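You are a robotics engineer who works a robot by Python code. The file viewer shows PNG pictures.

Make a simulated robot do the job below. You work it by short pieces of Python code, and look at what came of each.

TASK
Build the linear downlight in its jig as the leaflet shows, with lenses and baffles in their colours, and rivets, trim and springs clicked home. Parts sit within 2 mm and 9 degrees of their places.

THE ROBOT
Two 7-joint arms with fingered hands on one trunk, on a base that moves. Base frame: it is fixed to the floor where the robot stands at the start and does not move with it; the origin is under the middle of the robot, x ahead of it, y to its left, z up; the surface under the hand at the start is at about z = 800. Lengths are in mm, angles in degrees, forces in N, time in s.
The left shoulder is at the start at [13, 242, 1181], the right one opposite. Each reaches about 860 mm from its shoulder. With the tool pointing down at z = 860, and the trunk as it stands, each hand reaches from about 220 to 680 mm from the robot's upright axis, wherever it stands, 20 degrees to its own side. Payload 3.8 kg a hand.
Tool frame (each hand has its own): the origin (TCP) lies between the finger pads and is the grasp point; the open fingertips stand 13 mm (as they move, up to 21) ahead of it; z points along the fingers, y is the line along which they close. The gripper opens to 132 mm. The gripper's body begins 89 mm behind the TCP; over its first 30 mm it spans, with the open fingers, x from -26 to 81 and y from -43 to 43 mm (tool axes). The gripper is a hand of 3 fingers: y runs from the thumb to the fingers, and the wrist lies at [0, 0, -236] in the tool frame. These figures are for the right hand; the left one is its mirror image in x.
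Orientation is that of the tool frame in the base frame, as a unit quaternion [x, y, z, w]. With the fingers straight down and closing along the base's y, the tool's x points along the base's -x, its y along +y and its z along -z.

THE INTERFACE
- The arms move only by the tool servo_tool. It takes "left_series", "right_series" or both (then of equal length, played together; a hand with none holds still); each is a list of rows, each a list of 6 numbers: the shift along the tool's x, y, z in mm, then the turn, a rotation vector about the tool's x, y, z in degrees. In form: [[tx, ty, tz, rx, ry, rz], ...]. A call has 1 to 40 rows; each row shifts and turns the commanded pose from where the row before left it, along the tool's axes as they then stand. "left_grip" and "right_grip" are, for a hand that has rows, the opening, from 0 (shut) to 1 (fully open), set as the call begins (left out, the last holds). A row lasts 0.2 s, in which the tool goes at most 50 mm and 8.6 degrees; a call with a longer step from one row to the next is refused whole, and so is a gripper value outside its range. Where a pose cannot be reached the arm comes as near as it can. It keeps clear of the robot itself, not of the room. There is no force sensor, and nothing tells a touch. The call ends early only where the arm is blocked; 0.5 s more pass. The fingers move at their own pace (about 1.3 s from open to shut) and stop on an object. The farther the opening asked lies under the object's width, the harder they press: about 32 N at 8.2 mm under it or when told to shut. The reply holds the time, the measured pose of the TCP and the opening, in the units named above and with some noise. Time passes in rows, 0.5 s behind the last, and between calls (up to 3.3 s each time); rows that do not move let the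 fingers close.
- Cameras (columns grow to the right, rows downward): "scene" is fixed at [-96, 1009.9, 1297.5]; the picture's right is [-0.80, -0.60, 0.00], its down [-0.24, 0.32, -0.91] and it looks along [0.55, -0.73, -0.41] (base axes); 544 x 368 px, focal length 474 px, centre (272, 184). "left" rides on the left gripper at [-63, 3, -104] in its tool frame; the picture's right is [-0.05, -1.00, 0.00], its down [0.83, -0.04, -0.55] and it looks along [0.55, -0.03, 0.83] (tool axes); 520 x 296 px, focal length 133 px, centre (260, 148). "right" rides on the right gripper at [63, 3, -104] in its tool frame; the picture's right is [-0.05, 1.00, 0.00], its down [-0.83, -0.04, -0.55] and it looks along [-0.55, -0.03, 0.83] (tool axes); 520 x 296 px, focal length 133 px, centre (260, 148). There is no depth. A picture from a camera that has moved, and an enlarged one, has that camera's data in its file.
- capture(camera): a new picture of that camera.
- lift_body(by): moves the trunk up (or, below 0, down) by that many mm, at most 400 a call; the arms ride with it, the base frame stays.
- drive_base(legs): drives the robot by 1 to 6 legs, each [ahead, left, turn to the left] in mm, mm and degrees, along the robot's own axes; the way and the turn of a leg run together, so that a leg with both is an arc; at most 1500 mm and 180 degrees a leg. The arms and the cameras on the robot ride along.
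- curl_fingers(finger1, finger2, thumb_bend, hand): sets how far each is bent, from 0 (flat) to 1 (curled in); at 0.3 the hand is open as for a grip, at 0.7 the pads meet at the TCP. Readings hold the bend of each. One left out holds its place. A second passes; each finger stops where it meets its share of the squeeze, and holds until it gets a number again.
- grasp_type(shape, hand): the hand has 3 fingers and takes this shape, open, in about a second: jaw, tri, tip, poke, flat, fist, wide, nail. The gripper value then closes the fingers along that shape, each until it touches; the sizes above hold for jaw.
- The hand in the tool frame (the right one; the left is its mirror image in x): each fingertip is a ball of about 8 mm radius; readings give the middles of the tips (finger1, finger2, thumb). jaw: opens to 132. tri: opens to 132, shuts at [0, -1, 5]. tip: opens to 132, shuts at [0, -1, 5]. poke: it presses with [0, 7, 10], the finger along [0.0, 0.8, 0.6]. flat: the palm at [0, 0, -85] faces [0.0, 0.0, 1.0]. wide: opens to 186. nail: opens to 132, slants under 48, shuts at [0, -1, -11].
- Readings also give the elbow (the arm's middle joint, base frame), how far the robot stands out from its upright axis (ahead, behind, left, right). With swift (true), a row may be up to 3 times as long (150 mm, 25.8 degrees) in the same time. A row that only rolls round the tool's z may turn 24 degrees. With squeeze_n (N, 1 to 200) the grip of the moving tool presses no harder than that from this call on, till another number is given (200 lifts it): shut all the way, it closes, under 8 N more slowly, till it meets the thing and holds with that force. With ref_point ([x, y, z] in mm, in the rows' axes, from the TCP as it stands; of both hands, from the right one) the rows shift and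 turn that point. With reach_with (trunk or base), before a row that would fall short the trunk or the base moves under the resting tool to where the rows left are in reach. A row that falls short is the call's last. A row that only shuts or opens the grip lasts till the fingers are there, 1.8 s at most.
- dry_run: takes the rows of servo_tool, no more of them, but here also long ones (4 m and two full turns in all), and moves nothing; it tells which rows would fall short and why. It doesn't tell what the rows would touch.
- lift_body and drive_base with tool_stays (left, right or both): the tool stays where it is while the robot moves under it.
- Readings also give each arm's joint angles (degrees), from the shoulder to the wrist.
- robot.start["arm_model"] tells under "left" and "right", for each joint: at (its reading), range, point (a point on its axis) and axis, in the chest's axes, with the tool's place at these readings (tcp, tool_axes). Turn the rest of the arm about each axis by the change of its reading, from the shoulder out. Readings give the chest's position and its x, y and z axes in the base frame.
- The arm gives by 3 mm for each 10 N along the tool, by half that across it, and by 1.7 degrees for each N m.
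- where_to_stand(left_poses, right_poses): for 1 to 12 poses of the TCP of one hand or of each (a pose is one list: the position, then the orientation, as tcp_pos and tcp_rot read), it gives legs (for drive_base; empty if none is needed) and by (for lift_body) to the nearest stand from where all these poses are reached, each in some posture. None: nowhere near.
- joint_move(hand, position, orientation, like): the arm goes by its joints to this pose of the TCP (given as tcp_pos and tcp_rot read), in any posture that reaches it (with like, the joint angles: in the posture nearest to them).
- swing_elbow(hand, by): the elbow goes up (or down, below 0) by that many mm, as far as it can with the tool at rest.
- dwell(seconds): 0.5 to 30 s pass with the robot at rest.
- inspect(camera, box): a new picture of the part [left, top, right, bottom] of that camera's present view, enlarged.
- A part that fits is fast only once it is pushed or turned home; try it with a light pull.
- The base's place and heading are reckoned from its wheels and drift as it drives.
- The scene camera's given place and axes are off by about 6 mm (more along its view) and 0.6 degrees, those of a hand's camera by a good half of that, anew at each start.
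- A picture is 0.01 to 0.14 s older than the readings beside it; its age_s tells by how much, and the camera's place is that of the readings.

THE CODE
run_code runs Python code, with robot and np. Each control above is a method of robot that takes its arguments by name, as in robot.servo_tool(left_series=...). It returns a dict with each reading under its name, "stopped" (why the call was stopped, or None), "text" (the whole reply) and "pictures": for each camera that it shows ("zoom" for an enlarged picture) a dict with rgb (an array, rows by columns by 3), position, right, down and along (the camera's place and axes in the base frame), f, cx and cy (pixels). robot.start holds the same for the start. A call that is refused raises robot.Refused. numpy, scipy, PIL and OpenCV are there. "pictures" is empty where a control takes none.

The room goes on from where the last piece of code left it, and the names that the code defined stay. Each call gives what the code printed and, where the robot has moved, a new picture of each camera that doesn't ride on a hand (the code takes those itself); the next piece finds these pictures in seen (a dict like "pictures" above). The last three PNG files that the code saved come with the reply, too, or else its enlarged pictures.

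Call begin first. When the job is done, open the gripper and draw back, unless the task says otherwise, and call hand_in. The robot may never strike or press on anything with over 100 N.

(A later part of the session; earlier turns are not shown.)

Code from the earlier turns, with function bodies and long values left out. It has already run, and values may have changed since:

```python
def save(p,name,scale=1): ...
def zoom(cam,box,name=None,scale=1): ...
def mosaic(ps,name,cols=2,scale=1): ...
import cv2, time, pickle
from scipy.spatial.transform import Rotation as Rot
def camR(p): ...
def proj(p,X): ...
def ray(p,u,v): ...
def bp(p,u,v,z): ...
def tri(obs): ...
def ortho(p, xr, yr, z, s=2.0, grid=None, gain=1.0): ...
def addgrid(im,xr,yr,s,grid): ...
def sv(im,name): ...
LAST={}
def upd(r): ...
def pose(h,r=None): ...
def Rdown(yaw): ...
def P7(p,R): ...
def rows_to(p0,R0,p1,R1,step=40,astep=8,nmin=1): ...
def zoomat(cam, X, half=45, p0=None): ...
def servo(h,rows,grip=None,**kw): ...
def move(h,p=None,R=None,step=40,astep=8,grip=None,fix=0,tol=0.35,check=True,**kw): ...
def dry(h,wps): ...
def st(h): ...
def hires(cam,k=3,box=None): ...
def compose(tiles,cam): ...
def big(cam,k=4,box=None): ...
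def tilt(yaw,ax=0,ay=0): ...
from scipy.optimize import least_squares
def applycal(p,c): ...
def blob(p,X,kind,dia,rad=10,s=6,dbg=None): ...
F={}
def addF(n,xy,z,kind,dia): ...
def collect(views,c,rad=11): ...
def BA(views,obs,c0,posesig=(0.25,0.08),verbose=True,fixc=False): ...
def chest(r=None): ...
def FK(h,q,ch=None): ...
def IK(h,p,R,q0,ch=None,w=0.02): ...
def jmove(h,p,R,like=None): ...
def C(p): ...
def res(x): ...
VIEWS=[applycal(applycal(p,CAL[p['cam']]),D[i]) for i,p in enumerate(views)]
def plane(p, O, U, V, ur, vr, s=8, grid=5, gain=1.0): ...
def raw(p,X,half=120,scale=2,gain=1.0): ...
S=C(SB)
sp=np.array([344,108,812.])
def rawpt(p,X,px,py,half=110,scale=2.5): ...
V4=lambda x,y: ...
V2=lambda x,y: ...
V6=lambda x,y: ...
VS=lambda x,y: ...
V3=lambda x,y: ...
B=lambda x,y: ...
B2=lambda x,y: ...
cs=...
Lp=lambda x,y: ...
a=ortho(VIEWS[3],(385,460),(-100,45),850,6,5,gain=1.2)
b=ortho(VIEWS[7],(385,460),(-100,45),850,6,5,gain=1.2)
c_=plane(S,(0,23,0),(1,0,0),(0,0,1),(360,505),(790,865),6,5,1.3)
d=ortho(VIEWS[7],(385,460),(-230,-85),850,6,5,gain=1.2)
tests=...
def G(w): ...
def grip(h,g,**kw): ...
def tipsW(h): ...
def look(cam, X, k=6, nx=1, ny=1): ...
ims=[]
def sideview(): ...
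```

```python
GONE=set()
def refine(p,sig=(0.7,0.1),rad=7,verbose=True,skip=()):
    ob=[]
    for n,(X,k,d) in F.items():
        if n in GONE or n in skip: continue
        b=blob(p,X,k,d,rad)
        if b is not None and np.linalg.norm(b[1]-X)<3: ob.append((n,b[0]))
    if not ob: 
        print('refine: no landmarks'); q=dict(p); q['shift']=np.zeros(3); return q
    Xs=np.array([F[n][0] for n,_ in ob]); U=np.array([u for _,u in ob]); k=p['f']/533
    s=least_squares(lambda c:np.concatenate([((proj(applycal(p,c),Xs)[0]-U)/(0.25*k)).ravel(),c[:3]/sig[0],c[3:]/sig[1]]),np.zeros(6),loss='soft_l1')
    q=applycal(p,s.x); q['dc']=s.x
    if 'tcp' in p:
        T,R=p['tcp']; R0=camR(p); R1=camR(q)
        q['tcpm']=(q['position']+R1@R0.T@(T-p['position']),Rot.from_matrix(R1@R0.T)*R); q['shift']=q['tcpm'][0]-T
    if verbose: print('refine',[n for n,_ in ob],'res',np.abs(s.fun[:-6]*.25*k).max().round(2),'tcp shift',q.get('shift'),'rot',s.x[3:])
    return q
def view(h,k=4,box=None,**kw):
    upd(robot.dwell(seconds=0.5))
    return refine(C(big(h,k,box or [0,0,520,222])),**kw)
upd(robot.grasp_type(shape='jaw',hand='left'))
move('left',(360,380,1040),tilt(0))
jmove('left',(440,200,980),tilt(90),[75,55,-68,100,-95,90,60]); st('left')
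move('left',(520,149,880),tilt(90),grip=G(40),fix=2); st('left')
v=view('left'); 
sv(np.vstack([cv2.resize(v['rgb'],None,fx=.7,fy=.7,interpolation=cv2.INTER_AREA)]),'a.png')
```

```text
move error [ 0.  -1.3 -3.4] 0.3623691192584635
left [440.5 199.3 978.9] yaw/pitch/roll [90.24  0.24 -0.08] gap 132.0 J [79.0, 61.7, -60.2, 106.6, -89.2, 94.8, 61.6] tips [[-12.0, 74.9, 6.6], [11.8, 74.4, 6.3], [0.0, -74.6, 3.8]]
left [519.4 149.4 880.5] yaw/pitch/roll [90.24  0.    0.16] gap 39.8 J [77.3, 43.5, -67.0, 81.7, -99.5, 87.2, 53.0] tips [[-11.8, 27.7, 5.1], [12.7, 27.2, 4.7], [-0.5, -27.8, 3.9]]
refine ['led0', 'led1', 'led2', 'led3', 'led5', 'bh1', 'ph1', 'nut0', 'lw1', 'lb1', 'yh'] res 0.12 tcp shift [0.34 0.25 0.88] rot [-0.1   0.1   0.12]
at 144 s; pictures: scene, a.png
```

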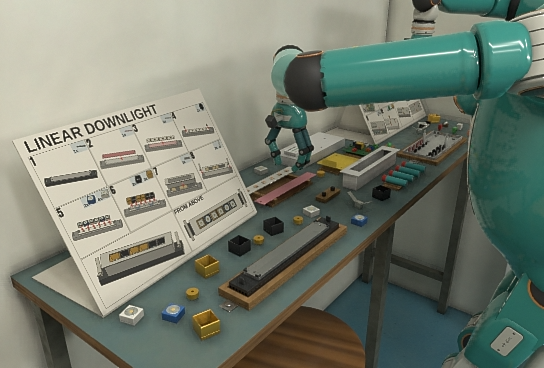

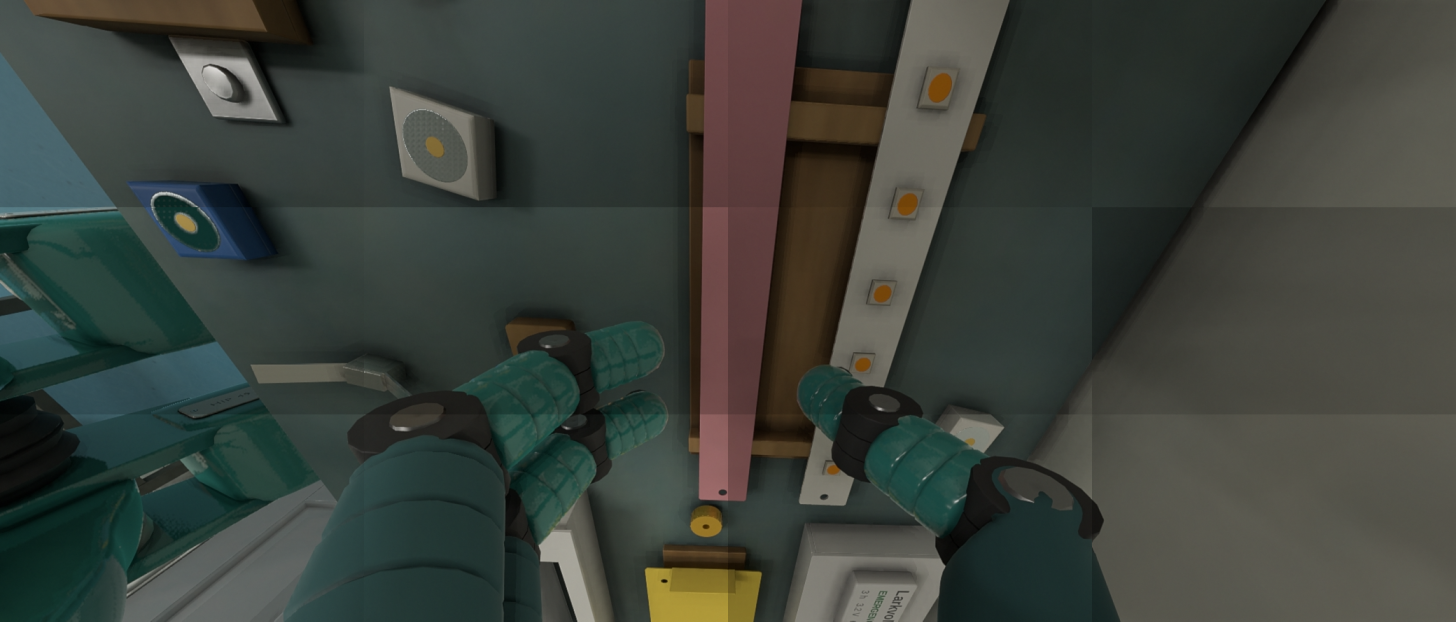

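```python
def nudge(h,d=(0,0,0),rot=(0,0,0),n=1,hold=0,**kw):
    p0,R0=pose(h)
    row=list(R0.inv().apply(np.array(d,float)/n))+list(R0.inv().apply(np.array(rot,float)/n))
    return servo(h,[[float(x) for x in row]]*n+[[0]*6]*hold,**kw)
def ypr(R): return (R*Rot.from_quat([0,1,0,0]).inv()).as_euler('xyz',degrees=True)
p00=pose('left')[0]
for d in [(0,0,0)]*2+[(.3,0,0)]*4+[(-.3,0,0)]*5+[(0,.3,0)]*4+[(0,-.3,0)]*5+[(0,0,-.3)]*4+[(0,0,.3)]*4:
    nudge('left',d); print(d,pose('left')[0]-p00,ypr(pose('left')[1]))
sv(np.zeros((8,8,3),np.uint8),'z.png')
```

```text
(0, 0, 0) [0. 0. 0.] [-0.   -0.16 90.16]
(0, 0, 0) [-0.1  0.  -0.1] [-0.   -0.16 90.16]
(0.3, 0, 0) [ 1.4 -0.4  0.5] [-0.   -0.16 90.16]
(0.3, 0, 0) [ 1.3 -0.4  0.6] [-0.   -0.16 90.16]
(0.3, 0, 0) [ 1.3 -0.5  0.5] [-0.   -0.32 90.16]
(0.3, 0, 0) [ 1.3 -0.5  0.5] [-0.   -0.16 90.24]
(-0.3, 0, 0) [ 0.7 -1.3  0.4] [-0.   -0.16 90.24]
(-0.3, 0, 0) [ 0.7 -1.2  0.1] [-0.   -0.16 90.24]
(-0.3, 0, 0) [ 0.6 -1.3  0. ] [-0.   -0.16 90.24]
(-0.3, 0, 0) [ 0.7 -1.2  0.3] [-0.   -0.16 90.16]
(-0.3, 0, 0) [ 0.7 -1.1  0.2] [-0.   -0.16 90.16]
(0, 0.3, 0) [-1.6 -0.5  0.7] [-0.   -0.16 90.16]
(0, 0.3, 0) [-1.6 -0.5  0.6] [ 0.08 -0.24 90.16]
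(0, 0.3, 0) [-0.6  1.8  0.8] [ 0.08 -0.24 90.16]
(0, 0.3, 0) [-0.7  1.7  0.8] [-0.08 -0.08 90.16]
(0, -0.3, 0) [-0.7  1.8  0.8] [-0.   -0.16 90.16]
(0, -0.3, 0) [-0.7  1.8  0.8] [-0.   -0.16 90.16]
(0, -0.3, 0) [-1.2  0.5  1. ] [-0.   -0.16 90.08]
(0, -0.3, 0) [-0.5  0.2  1.1] [-0.08 -0.08 90.32]
(0, -0.3, 0) [-0.5  0.2  1.1] [-0.08 -0.08 90.32]
(0, 0, -0.3) [-0.5  0.   1.2] [-0.08 -0.08 90.32]
(0, 0, -0.3) [-0.6  0.   1.2] [-0.   -0.16 90.08]
(0, 0, -0.3) [-0.3  0.2 -0.6] [-0.08 -0.24 90.16]
(0, 0, -0.3) [-0.3  0.2 -0.6] [-0.08 -0.24 90.16]
(0, 0, 0.3) [-0.4 -1.7 -0.7] [ 0.08 -0.24 90.16]
(0, 0, 0.3) [-0.2 -1.6 -0.5] [ 0.08 -0.24 90.16]
(0, 0, 0.3) [-0.2 -1.6 -0.4] [-0.   -0.16 90.24]
(0, 0, 0.3) [0.1 0.  0.7] [-0.   -0.16 90.16]
at 155 s; pictures: scene, z.png
```

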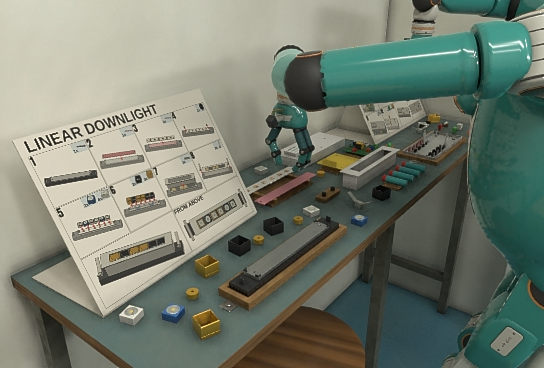

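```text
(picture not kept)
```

```python
p00=pose('left')[0]; cum=np.zeros(3)
def show(t): print(t,'cum',cum,'err',pose('left')[0]-p00-cum,ypr(pose('left')[1]),LAST['left_joint angles'],LAST['time'])
for i in range(3): upd(robot.dwell(seconds=1.5)); show('dwell')
for d in [(0,0,0),(0,0,0),(0,0,0),(.4,0,0),(.4,0,0),(.4,0,0),(0,.4,0),(0,.4,0),(0,.4,0)]:
    nudge('left',np.array(d)+[0,0,10]); nudge('left',[0,0,-10],n=4,hold=2); cum+=d; show('cycle')
for i in range(2): upd(robot.dwell(seconds=1.5)); show('dwell')
for i in range(6): servo('left',[[0]*6]*5); show('zeros')
for i in range(8): nudge('left',[0,0,-1],hold=1); cum+=[0,0,-1]; show('down')
sv(np.zeros((8,8,3),np.uint8),'z.png')
```

```text
dwell cum [0. 0. 0.] err [-0.1  0.  -0.1] [-0.   -0.16 90.16] [77.3, 43.5, -67.0, 81.9, -99.5, 87.3, 53.3] 156.3
dwell cum [0. 0. 0.] err [-0.1  0.  -0.1] [-0.   -0.16 90.16] [77.4, 43.5, -67.0, 81.9, -99.5, 87.3, 53.3] 157.8
dwell cum [0. 0. 0.] err [-0.1  0.  -0.1] [-0.   -0.16 90.16] [77.4, 43.5, -67.0, 81.9, -99.5, 87.3, 53.3] 159.3
cycle cum [0. 0. 0.] err [-1.6  0.6  0.8] [ 0.08 -0.24 90.  ] [77.3, 43.6, -67.0, 82.0, -99.5, 87.2, 53.2] 161.2
cycle cum [0. 0. 0.] err [-1.2  0.8 -0.9] [ 0.08 -0.24 90.  ] [77.3, 43.6, -67.0, 81.9, -99.5, 87.3, 53.2] 163.0
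cycle cum [0. 0. 0.] err [-0.4 -0.8 -0.3] [ 0.08 -0.24 90.24] [77.4, 43.3, -67.0, 81.6, -99.5, 87.2, 53.1] 164.8
cycle cum [0.4 0.  0. ] err [-1.7 -0.3 -0.8] [-0.   -0.16 90.16] [77.4, 43.6, -67.0, 82.1, -99.5, 87.3, 53.3] 166.7
cycle cum [0.8 0.  0. ] err [-1.1  0.6 -0.5] [-0.   -0.16 90.16] [77.3, 43.6, -67.0, 81.9, -99.5, 87.3, 53.1] 168.6
cycle cum [1.2 0.  0. ] err [-1.3  0.6  0.3] [-0.   -0.16 90.16] [77.4, 43.5, -67.0, 81.6, -99.4, 87.3, 53.0] 170.5
cycle cum [1.2 0.4 0. ] err [ 0.1 -0.4  1.1] [-0.08 -0.24 90.16] [77.5, 43.3, -67.0, 81.3, -99.4, 87.3, 52.8] 172.3
cycle cum [1.2 0.8 0. ] err [-1.5 -0.5 -1. ] [-0.16 -0.16 90.16] [77.4, 43.5, -67.0, 81.7, -99.5, 87.3, 53.0] 174.1
cycle cum [1.2 1.2 0. ] err [-1.   0.4  0. ] [-0.   -0.32 90.32] [77.4, 43.4, -67.0, 81.5, -99.4, 87.2, 52.8] 175.9
dwell cum [1.2 1.2 0. ] err [-0.9  0.4  0.3] [-0.   -0.32 90.32] [77.4, 43.5, -67.0, 81.5, -99.5, 87.2, 52.8] 177.4
dwell cum [1.2 1.2 0. ] err [-0.9  0.3  0.3] [-0.   -0.32 90.32] [77.4, 43.5, -67.0, 81.5, -99.5, 87.2, 52.8] 178.9
zeros cum [1.2 1.2 0. ] err [-0.9  0.3  0.3] [-0.   -0.32 90.32] [77.4, 43.5, -67.0, 81.5, -99.5, 87.2, 52.8] 180.0
zeros cum [1.2 1.2 0. ] err [-0.9  0.3  0.2] [-0.   -0.32 90.32] [77.4, 43.5, -67.0, 81.5, -99.5, 87.2, 52.8] 181.1
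zeros cum [1.2 1.2 0. ] err [-0.9  0.3  0.3] [-0.   -0.32 90.32] [77.4, 43.5, -67.0, 81.5, -99.5, 87.2, 52.8] 182.2
zeros cum [1.2 1.2 0. ] err [-0.9  0.3  0.3] [-0.   -0.32 90.32] [77.4, 43.5, -67.0, 81.5, -99.5, 87.2, 52.8] 183.3
zeros cum [1.2 1.2 0. ] err [-0.9  0.3  0.3] [-0.   -0.32 90.32] [77.4, 43.5, -67.0, 81.5, -99.5, 87.2, 52.8] 184.4
zeros cum [1.2 1.2 0. ] err [-0.9  0.3  0.3] [-0.   -0.32 90.32] [77.4, 43.5, -67.0, 81.5, -99.5, 87.2, 52.8] 185.5
down cum [ 1.2  1.2 -1. ] err [-1.2 -1.8 -0.1] [-0.   -0.32 90.32] [77.3, 43.4, -67.0, 81.6, -99.5, 87.2, 53.0] 186.0
down cum [ 1.2  1.2 -2. ] err [-1.6 -1.4 -0.1] [-0.   -0.32 90.32] [77.2, 43.4, -67.1, 81.6, -99.6, 87.1, 53.0] 186.5
down cum [ 1.2  1.2 -3. ] err [-0.2 -2.7  0.4] [-0.   -0.32 90.32] [77.2, 43.3, -67.1, 81.6, -99.7, 87.0, 53.0] 187.0
down cum [ 1.2  1.2 -4. ] err [-1.3 -0.6  0.8] [-0.   -0.32 90.32] [77.1, 43.3, -67.2, 81.3, -99.7, 86.8, 52.8] 187.6
down cum [ 1.2  1.2 -5. ] err [-1.4 -0.7  1.9] [-0.   -0.32 90.32] [77.1, 43.3, -67.2, 81.3, -99.7, 86.9, 52.8] 188.0
down cum [ 1.2  1.2 -6. ] err [ 0.  -1.4 -1.6] [-0.   -0.32 90.32] [76.9, 43.2, -67.2, 81.2, -99.9, 86.7, 52.7] 188.5
down cum [ 1.2  1.2 -7. ] err [-1.4 -1.1  0.2] [-0.   -0.32 90.32] [76.9, 43.1, -67.3, 81.1, -99.9, 86.6, 52.7] 189.0
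down cum [ 1.2  1.2 -8. ] err [-1.4 -1.1  1.2] [-0.   -0.32 90.32] [76.9, 43.1, -67.3, 81.1, -99.9, 86.6, 52.7] 189.5
at 190 s; pictures: scene, z.png
```

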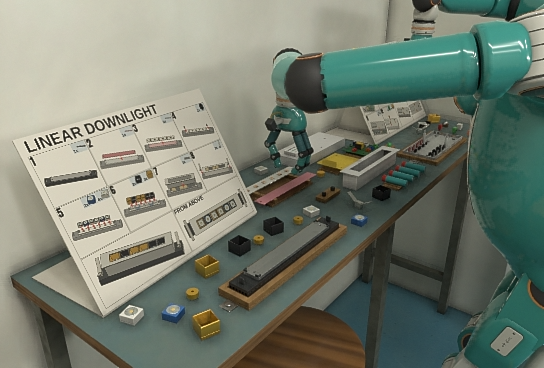

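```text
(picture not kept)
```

```python
p00=pose('left')[0]; cum=np.zeros(3); v0=None
for d in [(0,0,0),(.5,0,0),(.5,0,0),(.5,0,0),(0,.5,0),(0,.5,0),(0,.5,0),(0,0,1),(0,0,1),(0,0,1),(-1.5,-1.5,0),(0,0,5)]:
    nudge('left',d,hold=2); cum+=d
    v=view('left',2,[0,0,520,296],verbose=False,sig=(2,0.15))
    if v0 is None: v0=v['tcpm'][0]
    print('cum',cum,'read-cum',pose('left')[0]-p00-cum,'vision-cum',v['tcpm'][0]-v0-cum,'ypr read',ypr(pose('left')[1]),'vis',ypr(v['tcpm'][1]))
sv(np.zeros((8,8,3),np.uint8),'z.png')
```

```text
cum [0. 0. 0.] read-cum [0.  0.  0.1] vision-cum [0. 0. 0.] ypr read [-0.   -0.32 90.32] vis [-0.05 -0.29 90.24]
cum [0.5 0.  0. ] read-cum [-0.5  0.   0.1] vision-cum [-0.52 -0.01  0.09] ypr read [-0.   -0.32 90.32] vis [-0.06 -0.29 90.24]
cum [1. 0. 0.] read-cum [0.  0.9 0.1] vision-cum [-0.59  0.95 -0.7 ] ypr read [ 0.08 -0.08 90.32] vis [ 0.03 -0.15 90.35]
cum [1.5 0.  0. ] read-cum [ 0.2 -0.6 -0.4] vision-cum [-0.58 -1.84 -0.86] ypr read [-0.   -0.16 90.16] vis [-0.03 -0.22 90.18]
cum [1.5 0.5 0. ] read-cum [ 1.6  1.6 -0.3] vision-cum [1.95 0.73 0.59] ypr read [-0.   -0.16 90.08] vis [-0.01 -0.19 90.09]
cum [1.5 1.  0. ] read-cum [ 1.   0.5 -0.3] vision-cum [ 0.28 -1.03 -0.56] ypr read [-0.   -0.16 90.16] vis [-0.04 -0.14 90.15]
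cum [1.5 1.5 0. ] read-cum [ 0.7  1.2 -0.6] vision-cum [-0.28  0.54 -0.88] ypr read [-0.   -0.16 90.16] vis [-0.02 -0.24 90.17]
cum [1.5 1.5 1. ] read-cum [ 2.5  0.4 -0.4] vision-cum [ 2.01 -0.91 -0.39] ypr read [-0.   -0.16 90.24] vis [ 0.03 -0.13 90.26]
cum [1.5 1.5 2. ] read-cum [ 2.5  0.4 -1.5] vision-cum [ 2.01 -0.91 -1.52] ypr read [-0.   -0.16 90.24] vis [ 0.03 -0.13 90.27]
cum [1.5 1.5 3. ] read-cum [ 2.5  1.1 -1. ] vision-cum [ 2.14 -0.21 -0.78] ypr read [-0.   -0.16 90.24] vis [ 0.02 -0.2  90.26]
cum [0. 0. 3.] read-cum [ 0.3  1.5 -0.3] vision-cum [ 0.12  1.26 -0.63] ypr read [-0.   -0.16 90.24] vis [-0.03 -0.19 90.34]
cum [0. 0. 8.] read-cum [ 0.   1.  -1.5] vision-cum [-0.42  0.94 -1.85] ypr read [-0.   -0.16 90.24] vis [ 0.   -0.21 90.29]
at 204 s; pictures: scene, z.png
```

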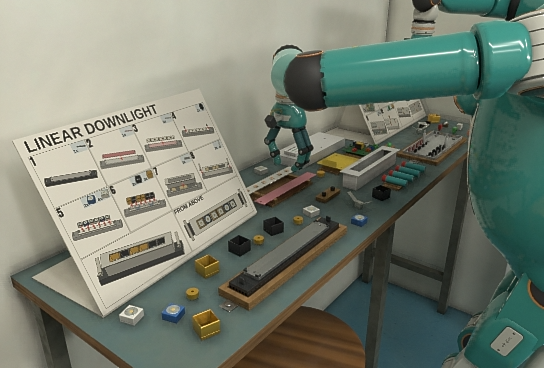

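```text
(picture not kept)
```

```python
move('left',(450,230,930)); move('left',(340,389,900))
st('left')
def test(steps,n=1,hold=0):
    p00=pose('left')[0]; cum=np.zeros(3); out=[]
    for d in steps:
        t0=LAST['time']; nudge('left',d,n=n,hold=hold); cum=cum+d; e=pose('left')[0]-p00-cum; out.append(e)
        print('cum',cum,'pos',pose('left')[0]-p00,'err',e,LAST['left_joint angles'],round(LAST['time']-t0,1))
    out=np.array(out); print('sd',out.std(0))
test([(0,0,-.25)]*20)
test([(0,0,-1)]*10,n=10)
sv(np.zeros((8,8,3),np.uint8),'z.png')
```

```text
move error [ 1.1 -0.7  3.8] 0.11460859877100496
left [341.1 388.3 903.8] yaw/pitch/roll [90.   -0.08  0.08] gap 40.2 J [54.7, 96.3, -60.5, 121.6, -90.0, 72.0, 40.8] tips [[-11.8, 27.7, 5.1], [12.4, 27.7, 5.7], [-0.5, -27.8, 3.9]]
cum [ 0.    0.   -0.25] pos [ 0.9 -0.1 -0.3] err [ 0.9  -0.1  -0.05] [54.7, 96.0, -60.5, 121.3, -90.0, 72.2, 40.7] 0.4
cum [ 0.   0.  -0.5] pos [ 1.1 -0.2 -0.3] err [ 1.1 -0.2  0.2] [54.8, 96.0, -60.5, 121.3, -90.0, 72.2, 40.8] 0.3
cum [ 0.    0.   -0.75] pos [ 1.1 -0.3 -0.3] err [ 1.1  -0.3   0.45] [54.8, 96.0, -60.5, 121.3, -90.0, 72.2, 40.8] 0.3
cum [ 0.  0. -1.] pos [ 1.4 -0.9 -1.5] err [ 1.4 -0.9 -0.5] [54.8, 95.7, -60.5, 121.2, -90.2, 72.3, 40.9] 0.5
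cum [ 0.    0.   -1.25] pos [ 1.4 -0.8 -1.5] err [ 1.4  -0.8  -0.25] [54.8, 95.7, -60.5, 121.2, -90.2, 72.3, 40.9] 0.3
cum [ 0.   0.  -1.5] pos [ 0.2 -0.8 -2.2] err [ 0.2 -0.8 -0.7] [54.7, 95.9, -60.5, 121.3, -90.2, 72.1, 40.8] 0.5
cum [ 0.    0.   -1.75] pos [ 1.1 -1.1 -3.4] err [ 1.1  -1.1  -1.65] [54.6, 95.9, -60.6, 121.2, -90.3, 72.1, 40.8] 0.4
cum [ 0.  0. -2.] pos [ 1.1 -1.  -3.5] err [ 1.1 -1.  -1.5] [54.6, 95.8, -60.6, 121.2, -90.3, 72.1, 40.8] 0.3
cum [ 0.    0.   -2.25] pos [ 1.1 -1.1 -3.5] err [ 1.1  -1.1  -1.25] [54.6, 95.8, -60.6, 121.2, -90.3, 72.1, 40.8] 0.3
cum [ 0.   0.  -2.5] pos [ 1.1 -1.1 -3.5] err [ 1.1 -1.1 -1. ] [54.6, 95.8, -60.6, 121.2, -90.3, 72.1, 40.8] 0.3
cum [ 0.    0.   -2.75] pos [ 0.7  0.2 -4.2] err [ 0.7   0.2  -1.45] [54.5, 95.8, -60.6, 121.2, -90.4, 72.0, 40.9] 0.4
cum [ 0.  0. -3.] pos [ 0.3 -2.  -4. ] err [ 0.3 -2.  -1. ] [54.5, 95.8, -60.6, 121.4, -90.5, 71.9, 41.1] 0.4
cum [ 0.    0.   -3.25] pos [ 0.3 -1.9 -4. ] err [ 0.3  -1.9  -0.75] [54.5, 95.8, -60.6, 121.4, -90.5, 71.9, 41.0] 0.3
cum [ 0.   0.  -3.5] pos [ 0.3 -1.8 -4. ] err [ 0.3 -1.8 -0.5] [54.5, 95.8, -60.6, 121.4, -90.5, 71.9, 41.0] 0.3
cum [ 0.    0.   -3.75] pos [ 0.   0.  -5.1] err [ 0.    0.   -1.35] [54.4, 95.7, -60.7, 121.4, -90.6, 71.9, 41.1] 0.5
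cum [ 0.  0. -4.] pos [ 0.   0.  -5.2] err [ 0.   0.  -1.2] [54.4, 95.7, -60.7, 121.4, -90.6, 71.8, 41.1] 0.3
cum [ 0.    0.   -4.25] pos [ 0.  -2.2 -4.9] err [ 0.   -2.2  -0.65] [54.4, 95.6, -60.7, 121.3, -90.7, 72.0, 41.2] 0.5
cum [ 0.   0.  -4.5] pos [ 1.5 -0.7 -6.7] err [ 1.5 -0.7 -2.2] [54.4, 95.5, -60.7, 121.3, -90.8, 71.9, 41.2] 0.4
cum [ 0.    0.   -4.75] pos [ 1.4 -0.7 -6.8] err [ 1.4  -0.7  -2.05] [54.4, 95.5, -60.7, 121.3, -90.8, 71.9, 41.2] 0.3
cum [ 0.  0. -5.] pos [ 1.4 -0.7 -6.8] err [ 1.4 -0.7 -1.8] [54.4, 95.5, -60.7, 121.3, -90.8, 71.9, 41.2] 0.3
sd [0.52 0.68 0.71]
cum [ 0.  0. -1.] pos [-0.7  0.2 -0.9] err [-0.7  0.2  0.1] [54.3, 95.4, -60.7, 121.1, -90.9, 71.8, 41.1] 2.4
cum [ 0.  0. -2.] pos [-0.8  0.2 -1.1] err [-0.8  0.2  0.9] [54.2, 95.5, -60.8, 121.2, -90.8, 71.7, 41.0] 2.1
cum [ 0.  0. -3.] pos [ 0.   0.3 -1.5] err [0.  0.3 1.5] [54.0, 95.4, -60.8, 121.1, -91.0, 71.6, 41.1] 2.1
cum [ 0.  0. -4.] pos [ 0.2  0.9 -2.1] err [0.2 0.9 1.9] [54.0, 95.3, -60.9, 121.0, -91.2, 71.5, 41.1] 2.1
cum [ 0.  0. -5.] pos [-1.  -0.4 -3.6] err [-1.  -0.4  1.4] [53.8, 95.2, -60.9, 121.0, -91.3, 71.4, 41.1] 2.3
cum [ 0.  0. -6.] pos [ 0.8 -0.8 -5.6] err [ 0.8 -0.8  0.4] [53.8, 95.0, -60.9, 120.9, -91.5, 71.4, 41.2] 2.1
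cum [ 0.  0. -7.] pos [-0.3  0.5 -6.7] err [-0.3  0.5  0.3] [53.6, 95.1, -61.0, 120.9, -91.6, 71.2, 41.1] 2.3
cum [ 0.  0. -8.] pos [-1.2  0.6 -6.8] err [-1.2  0.6  1.2] [53.6, 94.9, -61.0, 120.9, -91.7, 71.2, 41.2] 2.1
cum [ 0.  0. -9.] pos [ 0.  -0.5 -7.8] err [ 0.  -0.5  1.2] [53.5, 94.8, -61.0, 120.8, -91.8, 71.2, 41.3] 2.1
cum [  0.   0. -10.] pos [-0.3 -1.4 -9.4] err [-0.3 -1.4  0.6] [53.3, 94.7, -61.1, 120.8, -92.0, 71.0, 41.4] 2.1
sd [0.58 0.68 0.56]
at 236 s; pictures: scene, z.png
```

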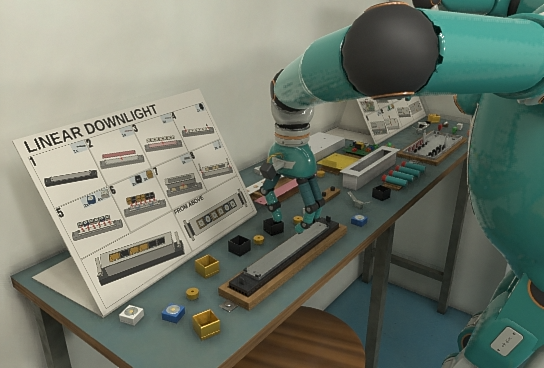

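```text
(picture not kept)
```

```python
v0=view('left',2,[0,0,520,296],verbose=False,sig=(2,0.15))['tcpm'][0]; p00=pose('left')[0]; cum=0
for dz in [-1,-1,-2,-2,-4,-4,-6,8,12]:
    r=upd(robot.lift_body(by=dz)); cum+=dz
    v=view('left',2,[0,0,520,296],verbose=False,sig=(2,0.15))
    print(cum,'read',pose('left')[0]-p00,'vis',v['tcpm'][0]-v0,ypr(pose('left')[1]),LAST['chest position'],r['stopped'],LAST['time'])
print(r['text'])
sv(np.zeros((8,8,3),np.uint8),'z.png')
```

```text
-1 read [-0.7  1.1  0.5] vis [ 0.75  2.18 -0.44] [-0.08 -0.24 90.16] [-14.6, 0.2, 1181.4] None 237.4
-2 read [-0.9  0.8 -2.1] vis [ 0.42  1.   -2.26] [-0.08 -0.24 90.16] [-14.8, 0.2, 1181.5] None 238.8
-4 read [ 0.3  1.9 -3.1] vis [ 2.13  3.59 -3.8 ] [ 0.08 -0.24 90.16] [-14.2, -0.4, 1180.0] None 240.1
-6 read [ 0.   1.8 -5.9] vis [ 1.28  3.15 -7.19] [-0.   -0.16 90.16] [-11.9, 0.1, 1179.0] None 241.4
-10 read [ 0.3  2.  -8.9] vis [ 1.02  3.38 -9.94] [-0.   -0.16 90.16] [-8.3, 1.0, 1175.5] None 242.8
-14 read [  0.    0.7 -15.5] vis [  2.4    2.15 -17.24] [ 0.08 -0.08 90.16] [-3.9, -0.5, 1171.9] None 244.1
-20 read [  0.    1.4 -19.5] vis [  1.41   1.57 -20.51] [ 0.08 -0.08 90.16] [-0.5, -1.1, 1165.5] None 245.5
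-12 read [ -0.6   0.8 -10.8] vis [  1.3    1.99 -12.16] [-0.   -0.16 90.08] [-3.0, -0.9, 1170.9] None 246.8
0 read [-1.1  1.3  0.5] vis [ 0.21  1.93 -1.6 ] [ 0.    0.   89.68] [-13.3, -0.2, 1179.8] None 248.2
time: 247.7
left_tcp_pos: [341.5, 387.4, 887.9]
left_tcp_rot: [-0.705, 0.709, 0.0, 0.0]
left_finger_gap: 40.2
left_shape: jaw
left_bend: [0.58, 0.58, 0.58]
left_fingertips: [[-11.8, 27.7, 5.1], [12.4, 27.7, 5.7], [-0.5, -27.8, 3.9]]
left_joint angles: [27.4, 86.0, -26.4, 120.1, -96.8, 84.4, 39.5]
left_elbow: [95.8, 556.8, 1154.7]
right_tcp_pos: [381.9, -249.8, 1001.9]
right_tcp_rot: [0.001, 1.0, -0.003, 0.001]
right_finger_gap: 131.6
right_shape: jaw
right_bend: [0.3, 0.29, 0.3]
right_fingertips: [[12.1, 74.4, 4.8], [-11.8, 74.4, 5.7], [0.0, -75.1, 4.4]]
right_joint angles: [62.8, 68.0, -36.3, 120.6, 91.2, -106.9, -26.5]
right_elbow: [227.9, -492.4, 1153.2]
trunk travel left (down, up): [-480.0, 2.0]
robot x, y, heading: [2.7, -0.3, -0.0]
stands out: [430.0, 280.0, 623.0, 564.0]
chest position: [-13.2, -1.2, 1179.9]
chest axes: [[0.9898, 0.0, -0.1425], [0.0, 1.0, 0.0001], [0.1425, -0.0001, 0.9898]]
at 248 s; pictures: scene, z.png
```

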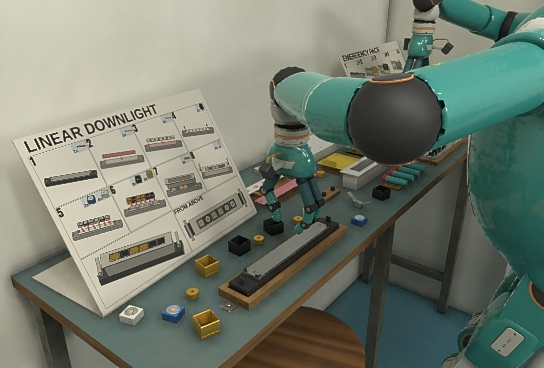

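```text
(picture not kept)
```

```python
CMD={h:list(pose(h)) for h in('left','right')}
HIST={'left':[],'right':[]}
def resync(h): CMD[h]=list(pose(h)); HIST[h].clear()
def go(h,p=None,R=None,step=40,astep=8,grip=None,hold=0,quiet=False,**kw):
    p0,R0=CMD[h]; p=p0 if p is None else np.array(p,float); R=R0 if R is None else R
    rows=rows_to(p0,R0,p,R,step,astep)+[[0]*6]*hold
    for i in range(0,len(rows),40):
        r=servo(h,rows[i:i+40],grip,**kw)
        if r['stopped']:
            print('at',pose(h)[0],'aim',p); resync(h); return r
    CMD[h]=[p.copy(),R]
    e=pose(h)[0]-p; ea=(pose(h)[1]*R.inv()).as_rotvec(degrees=True); HIST[h].append(np.r_[e,ea])
    if not quiet and (np.linalg.norm(e)>3.5 or np.linalg.norm(ea)>1): print('go: off by',e,ea)
    return r
def rel(h,d=(0,0,0),rot=(0,0,0),**kw):
    return go(h,CMD[h][0]+np.array(d,float),Rot.from_rotvec(rot,degrees=True)*CMD[h][1],**kw)
def trim_cmd(h,n=8):
    # estimate the mean of (reading - my tracked command) by small jiggles, and fold it into the tracked command
    HIST[h].clear()
    for i in range(n): rel(h,(0,0,2 if i%2==0 else -2),hold=1,quiet=True)
    m=np.mean(HIST[h],0); print('trim',h,m,'sd',np.std(HIST[h],0))
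    CMD[h]=[CMD[h][0]+m[:3],Rot.from_rotvec(m[3:],degrees=True)*CMD[h][1]]; HIST[h].clear()
def dry(h,wps):
    p0,R0=CMD[h]; rows=[]
    for p,R in wps:
        p=np.array(p,float); rows+=rows_to(p0,R0,p,R,step=150,astep=30); p0,R0=p,R
    t=robot.dry_run(**{h+'_series':rows})['text']; return t.split('\n')[0]
go('left',(360,350,950),tilt(90)); trim_cmd('left',14)
go('left',(440,200,950),tilt(90))
upd(robot.swing_elbow(hand='left',by=40)); st('left')
go('left',(520,149.2,860),tilt(90)); HIST['left'].clear()
E=[]
for i in range(4):
    rel('left',(0,0,-3),hold=1); v=view('left',2,[0,0,520,296],verbose=False,sig=(1.5,0.15))
    E.append(np.r_[v['tcpm'][0]-CMD['left'][0],(v['tcpm'][1]*CMD['left'][1].inv()).as_rotvec(degrees=True)]); print(E[-1],HIST['left'][-1])
print(np.mean(E,0))
sv(np.zeros((8,8,3),np.uint8),'z.png')
```

```text
trim left [ 0.58 -0.63 -0.47  0.01 -0.03  0.24] sd [0.78 0.74 0.68 0.08 0.04 0.  ]
left [440.6 199.2 951.7] yaw/pitch/roll [90.16 -0.08  0.08] gap 40.2 J [76.4, 61.1, -61.2, 107.2, -92.2, 92.5, 61.8] tips [[-11.8, 27.7, 5.1], [12.4, 27.7, 5.7], [-0.5, -27.8, 3.9]]
[-0.05 -0.58  0.09  0.01 -0.03  0.24] [-0.3   0.1   0.1  -0.   -0.    0.16]
[ 1.45  0.08  0.14 -0.05 -0.07  0.23] [ 0.5   0.9   0.1  -0.   -0.    0.16]
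[ 0.43  0.88 -0.63  0.01  0.    0.25] [ 0.9   0.8  -0.6  -0.   -0.    0.16]
[-0.42  1.49 -0.71 -0.08 -0.05  0.16] [-0.1   0.7   0.6  -0.   -0.    0.16]
[ 0.35  0.47 -0.28 -0.03 -0.03  0.22]
at 264 s; pictures: scene, z.png
```

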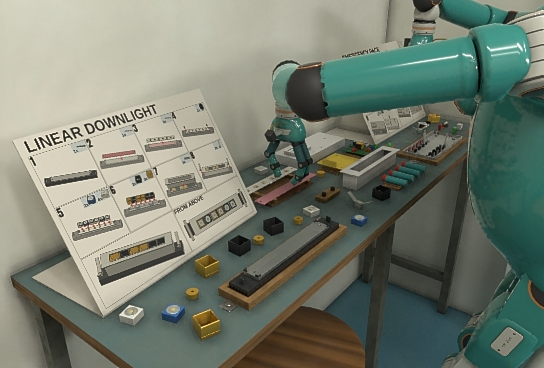

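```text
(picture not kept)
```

```python
OFF={'left':[],'right':[]}
def qview(h,**kw): return view(h,2,[0,0,520,296],verbose=False,sig=(1.5,0.15),**kw)
def bounce(h,up=2.0):
    p0,R0=CMD[h]; d=R0.inv().apply([0,0,up]); 
    return servo(h,[list(map(float,d))+[0,0,0],list(map(float,-d))+[0,0,0],[0]*6,[0]*6])
def settle(h,p,R,tol=(0.6,0.6,0.6),n=12,off0=None,up=2.0,verbose=True):
    p=np.array(p,float); E=[np.array(off0 if off0 is not None else np.zeros(6),float)]*2
    for i in range(n):
        m=np.mean(E,0); tp=p-m[:3]; tR=Rot.from_rotvec(-m[3:],degrees=True)*R
        if i>0: go(h,tp+[0,0,up],tR)
        r=go(h,tp,tR,step=8,hold=1)
        if r['stopped']: return None
        v=qview(h); T,Rm=v['tcpm']
        E.append(np.r_[T-tp,(Rm*tR.inv()).as_rotvec(degrees=True)])
        e=T-p
        if np.all(np.abs(e)<=tol): break
    OFF[h]=np.mean(E,0)
    if verbose: print('settle: tries',i+1,'err',e,'rot',(Rm*R.inv()).as_rotvec(degrees=True),'off',OFF[h])
    return v
v=settle('left',(520.07,149.2,824.5),tilt(90.1),tol=(1,.8,.45),off0=np.mean(E,0))
st('left'); print(tipsW('left'))
a=look('scene',(520,149,822)); b=look('left',(520,149,817),k=3)
mosaic([a,b],'a.png',scale=1.5)
```

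```text
settle: tries 4 err [0.64 0.01 0.4 ] rot [0.11 0.01 0.07] off [ 0.81  0.21 -0.24  0.06 -0.01  0.07]
left [520.5 148.9 824.6] yaw/pitch/roll [90.16  0.08  0.08] gap 40.2 J [73.3, 40.8, -68.8, 77.9, -103.1, 82.3, 51.3] tips [[-11.8, 27.7, 5.1], [12.4, 27.7, 5.7], [-0.5, -27.8, 3.9]]
[[492.76 160.63 819.56]
 [492.83 136.43 818.92]
 [548.29 149.48 820.66]]
at 271 s; pictures: scene, a.png
```

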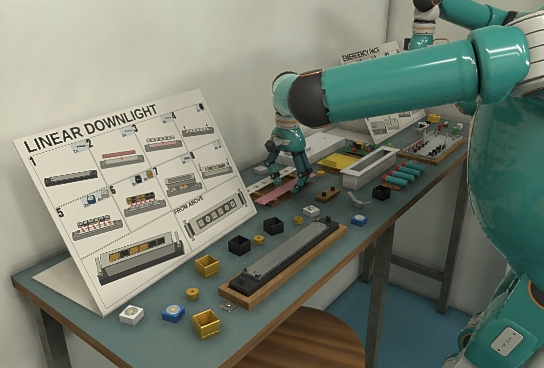

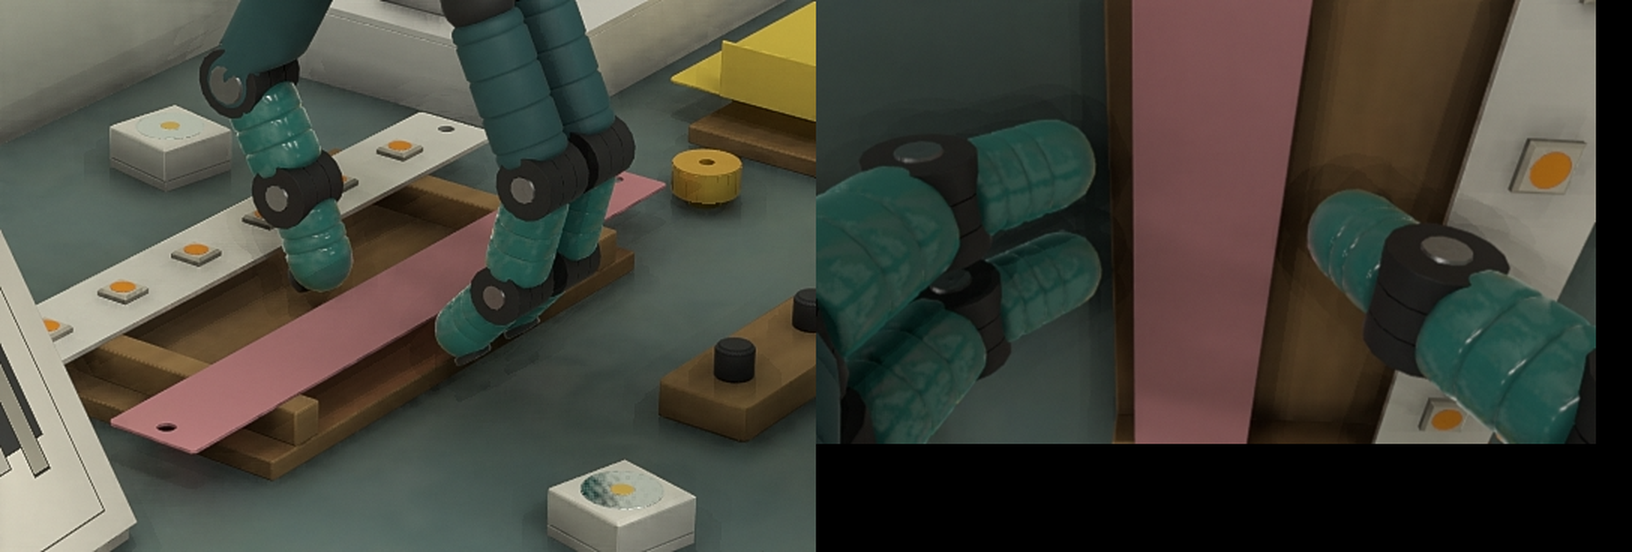

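```python
GONE|={'ph0','ph1'}
r=grip('left',0.0,squeeze_n=6); st('left')
servo('left',[[0]*6]*5); st('left')
a=look('scene',(520,149,822)); b=look('left',(520,149,817),k=3)
rel('left',(0,0,16),step=4,hold=2); st('left')
c_=look('scene',(520,149,830)); d=look('left',(520,149,833),k=3)
mosaic([a,b,c_,d],'a.png',scale=1.5)
```

```text
left [520.4 149.4 825.2] yaw/pitch/roll [90.16  0.08  0.08] gap 23.7 J [73.3, 40.8, -68.7, 78.0, -103.1, 82.3, 51.3] tips [[-12.8, 19.5, 4.6], [11.6, 18.7, 4.8], [0.2, -20.3, 4.4]]
left [519.2 149.9 826. ] yaw/pitch/roll [90.16 -0.08 -0.08] gap 22.9 J [73.3, 40.8, -68.7, 78.0, -103.0, 82.3, 51.3] tips [[-12.8, 19.5, 4.6], [11.6, 18.7, 4.8], [0.7, -19.3, 4.4]]
left [519.3 148.9 840.8] yaw/pitch/roll [90.16  0.08  0.08] gap 0.0 J [74.4, 41.7, -68.1, 79.2, -102.1, 83.8, 51.8] tips [[-12.3, 7.2, 5.2], [11.5, 5.6, 5.1], [-0.2, -6.1, 4.7]]
at 275 s; pictures: scene, a.png
```

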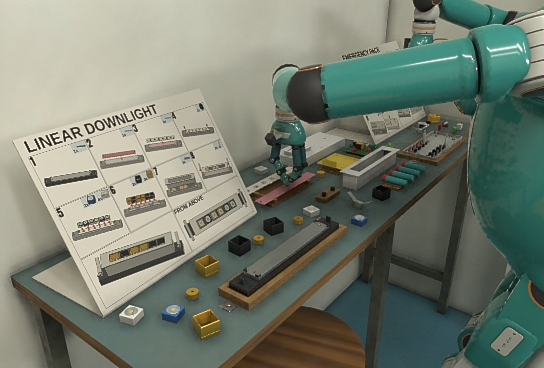

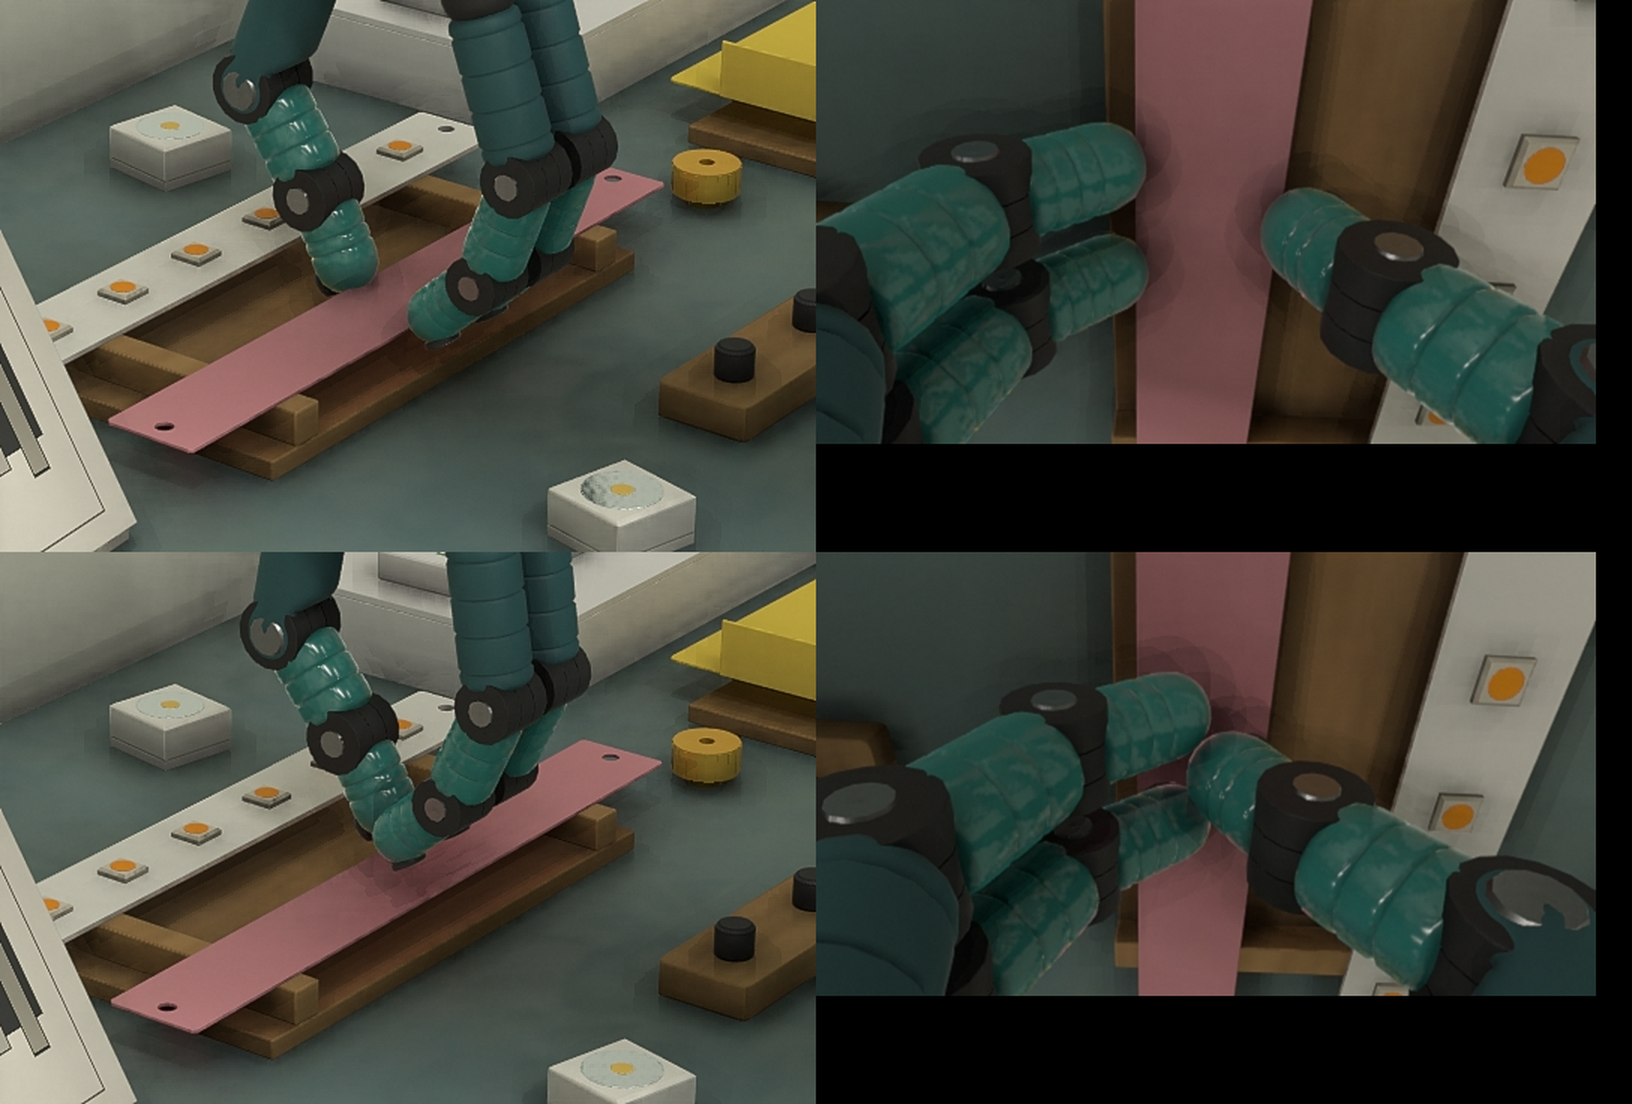

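```python
grip('left',G(40)); v=qview('left'); T,R=v['tcpm']; print(T,pose('left')[0],LAST['left_fingertips'])
def drawballs(p,Ws,scale=3,half=130,cen=None,r=8):
    cen=np.mean(Ws,0) if cen is None else cen
    im=raw(p,cen,half,scale); uv0,_=proj(p,cen)
    for W in Ws:
        o=np.array(p['position']); d=W-o; L=np.linalg.norm(d); d/=L; e1=np.cross(d,[0,0,1]); e1/=np.linalg.norm(e1); e2=np.cross(d,e1)
        th=np.linspace(0,2*np.pi,60); pts=W+r*(np.cos(th)[:,None]*e1+np.sin(th)[:,None]*e2)
        uv=(proj(p,pts)[0]-.5-uv0+[half,.75*half])*scale
        cv2.polylines(im,[np.round(uv*8).astype(np.int32)],True,(255,0,0),1,cv2.LINE_AA,3)
    return im
Ws=T+R.apply(np.array(LAST['left_fingertips']))
s_=look('scene',T); h_=applycal(look('left',T,k=3),v['dc'])
mosaic([drawballs(s_,Ws),drawballs(h_,Ws)],'a.png')
for n in('ph0','ph1'): print(blob(s_,F[n][0],'hole',4.8),blob(v,F[n][0],'hole',4.8))
```

```text
[519.93 148.68 840.7 ] [519.3 148.9 840.7] [[-12.4, 28.0, 5.8], [12.0, 27.9, 4.8], [-0.6, -29.4, 4.7]]
(array([111.49, 327.69]), array([519.24, 253.05, 817.57]), np.float64(4.394405507212169)) None
(array([407.19, 160.73]), array([521.3 ,  46.06, 817.46]), np.float64(4.217817665708268)) (array([516.52, 393.61]), array([521.58,  46.07, 817.46]), np.float64(4.51351666838205))
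at 277 s; pictures: scene, a.png
```

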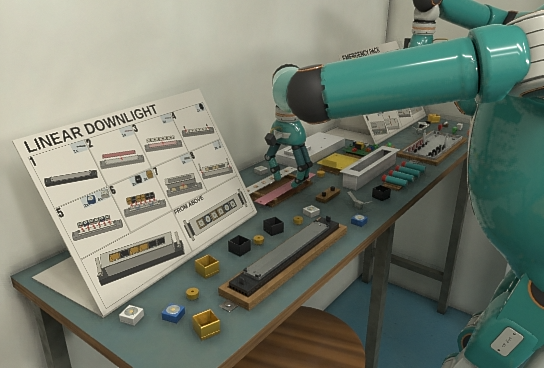

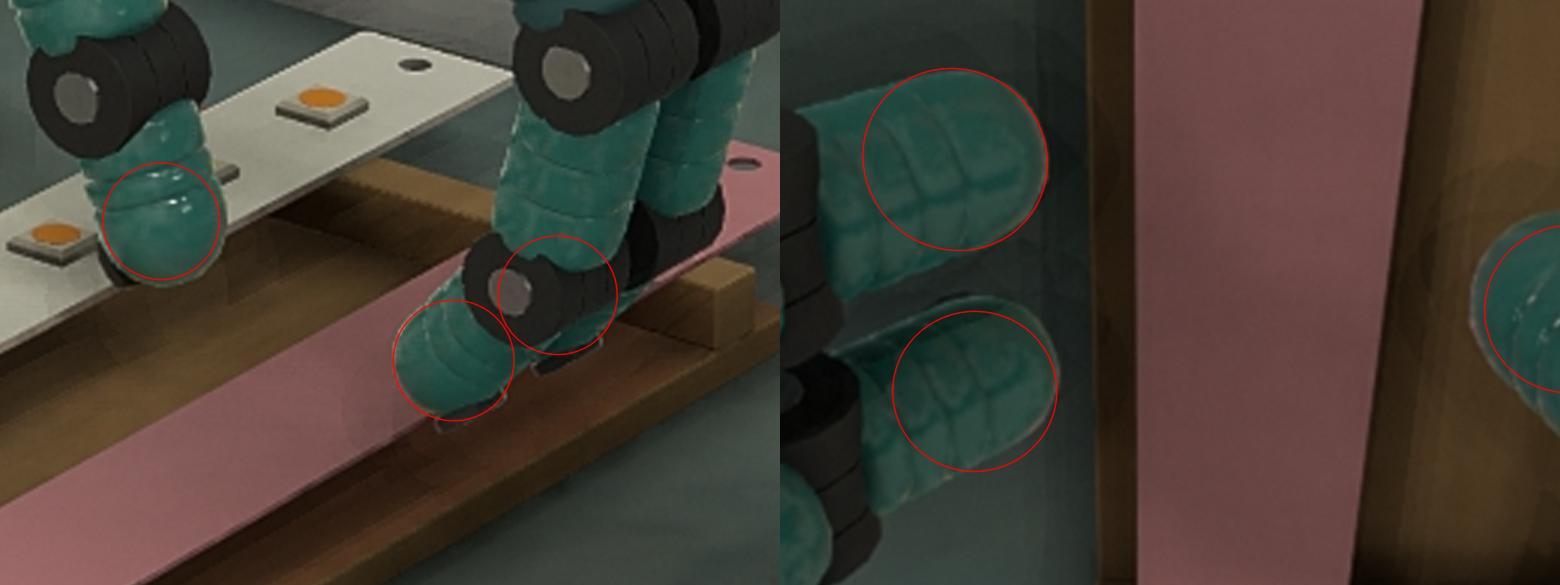

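```python
v=settle('left',(520.4,149.5,821.8),tilt(90.4),tol=(1,.8,.35),off0=OFF['left'])
r=grip('left',0.0,squeeze_n=4); st('left')
for i in range(2): servo('left',[[0]*6]*5); st('left')
b=look('left',(520,149,817),k=3);a=look('scene',(520,149,822))
rel('left',(0,0,4),step=2,hold=2); st('left')
for i in range(3): upd(robot.dwell(seconds=3)); st('left')
c_=look('scene',(520,149,825)); d=look('left',(520,149,821),k=3)
mosaic([a,b,c_,d],'a.png',scale=1.5)
```

```text
settle: tries 7 err [-0.58  0.78  0.12] rot [ 0.05 -0.05  0.32] off [ 0.67  0.52 -0.51  0.19 -0.01  0.04]
left [520.7 149.8 822.1] yaw/pitch/roll [90.65  0.   -0.  ] gap 22.8 J [73.1, 40.5, -68.9, 77.5, -103.2, 82.1, 51.6] tips [[-12.9, 20.7, 4.8], [11.5, 20.5, 6.0], [-0.1, -21.4, 4.3]]
left [520.7 149.8 822.1] yaw/pitch/roll [90.65  0.   -0.  ] gap 23.8 J [73.1, 40.5, -68.9, 77.5, -103.2, 82.1, 51.6] tips [[-11.6, 21.2, 5.4], [11.9, 20.2, 5.0], [-0.6, -21.6, 3.3]]
left [520.7 149.8 822.1] yaw/pitch/roll [90.65  0.   -0.  ] gap 23.8 J [73.1, 40.5, -68.9, 77.5, -103.2, 82.1, 51.6] tips [[-11.6, 21.2, 5.4], [11.9, 20.2, 5.0], [-0.6, -21.6, 3.3]]
left [520.3 151.  825.1] yaw/pitch/roll [90.65  0.   -0.  ] gap 23.8 J [73.3, 40.8, -68.7, 78.0, -103.0, 82.4, 51.8] tips [[-11.6, 21.2, 5.4], [11.9, 20.2, 5.0], [-0.6, -21.6, 3.3]]
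left [520.2 151.  825. ] yaw/pitch/roll [90.65  0.   -0.  ] gap 23.8 J [73.3, 40.8, -68.7, 78.0, -103.0, 82.4, 51.8] tips [[-11.6, 21.2, 5.4], [11.9, 20.2, 5.0], [-0.6, -21.6, 3.3]]
left [520.2 150.9 824.9] yaw/pitch/roll [90.65  0.   -0.  ] gap 23.0 J [73.3, 40.8, -68.7, 78.0, -103.0, 82.4, 51.8] tips [[-11.6, 21.2, 5.4], [12.1, 21.2, 5.7], [-0.6, -21.6, 3.3]]
left [520.2 150.9 824.9] yaw/pitch/roll [90.65  0.   -0.  ] gap 23.6 J [73.3, 40.8, -68.7, 78.0, -103.0, 82.4, 51.8] tips [[-11.7, 19.9, 5.1], [12.4, 19.9, 5.1], [-0.6, -21.6, 3.3]]
at 301 s; pictures: scene, a.png
```

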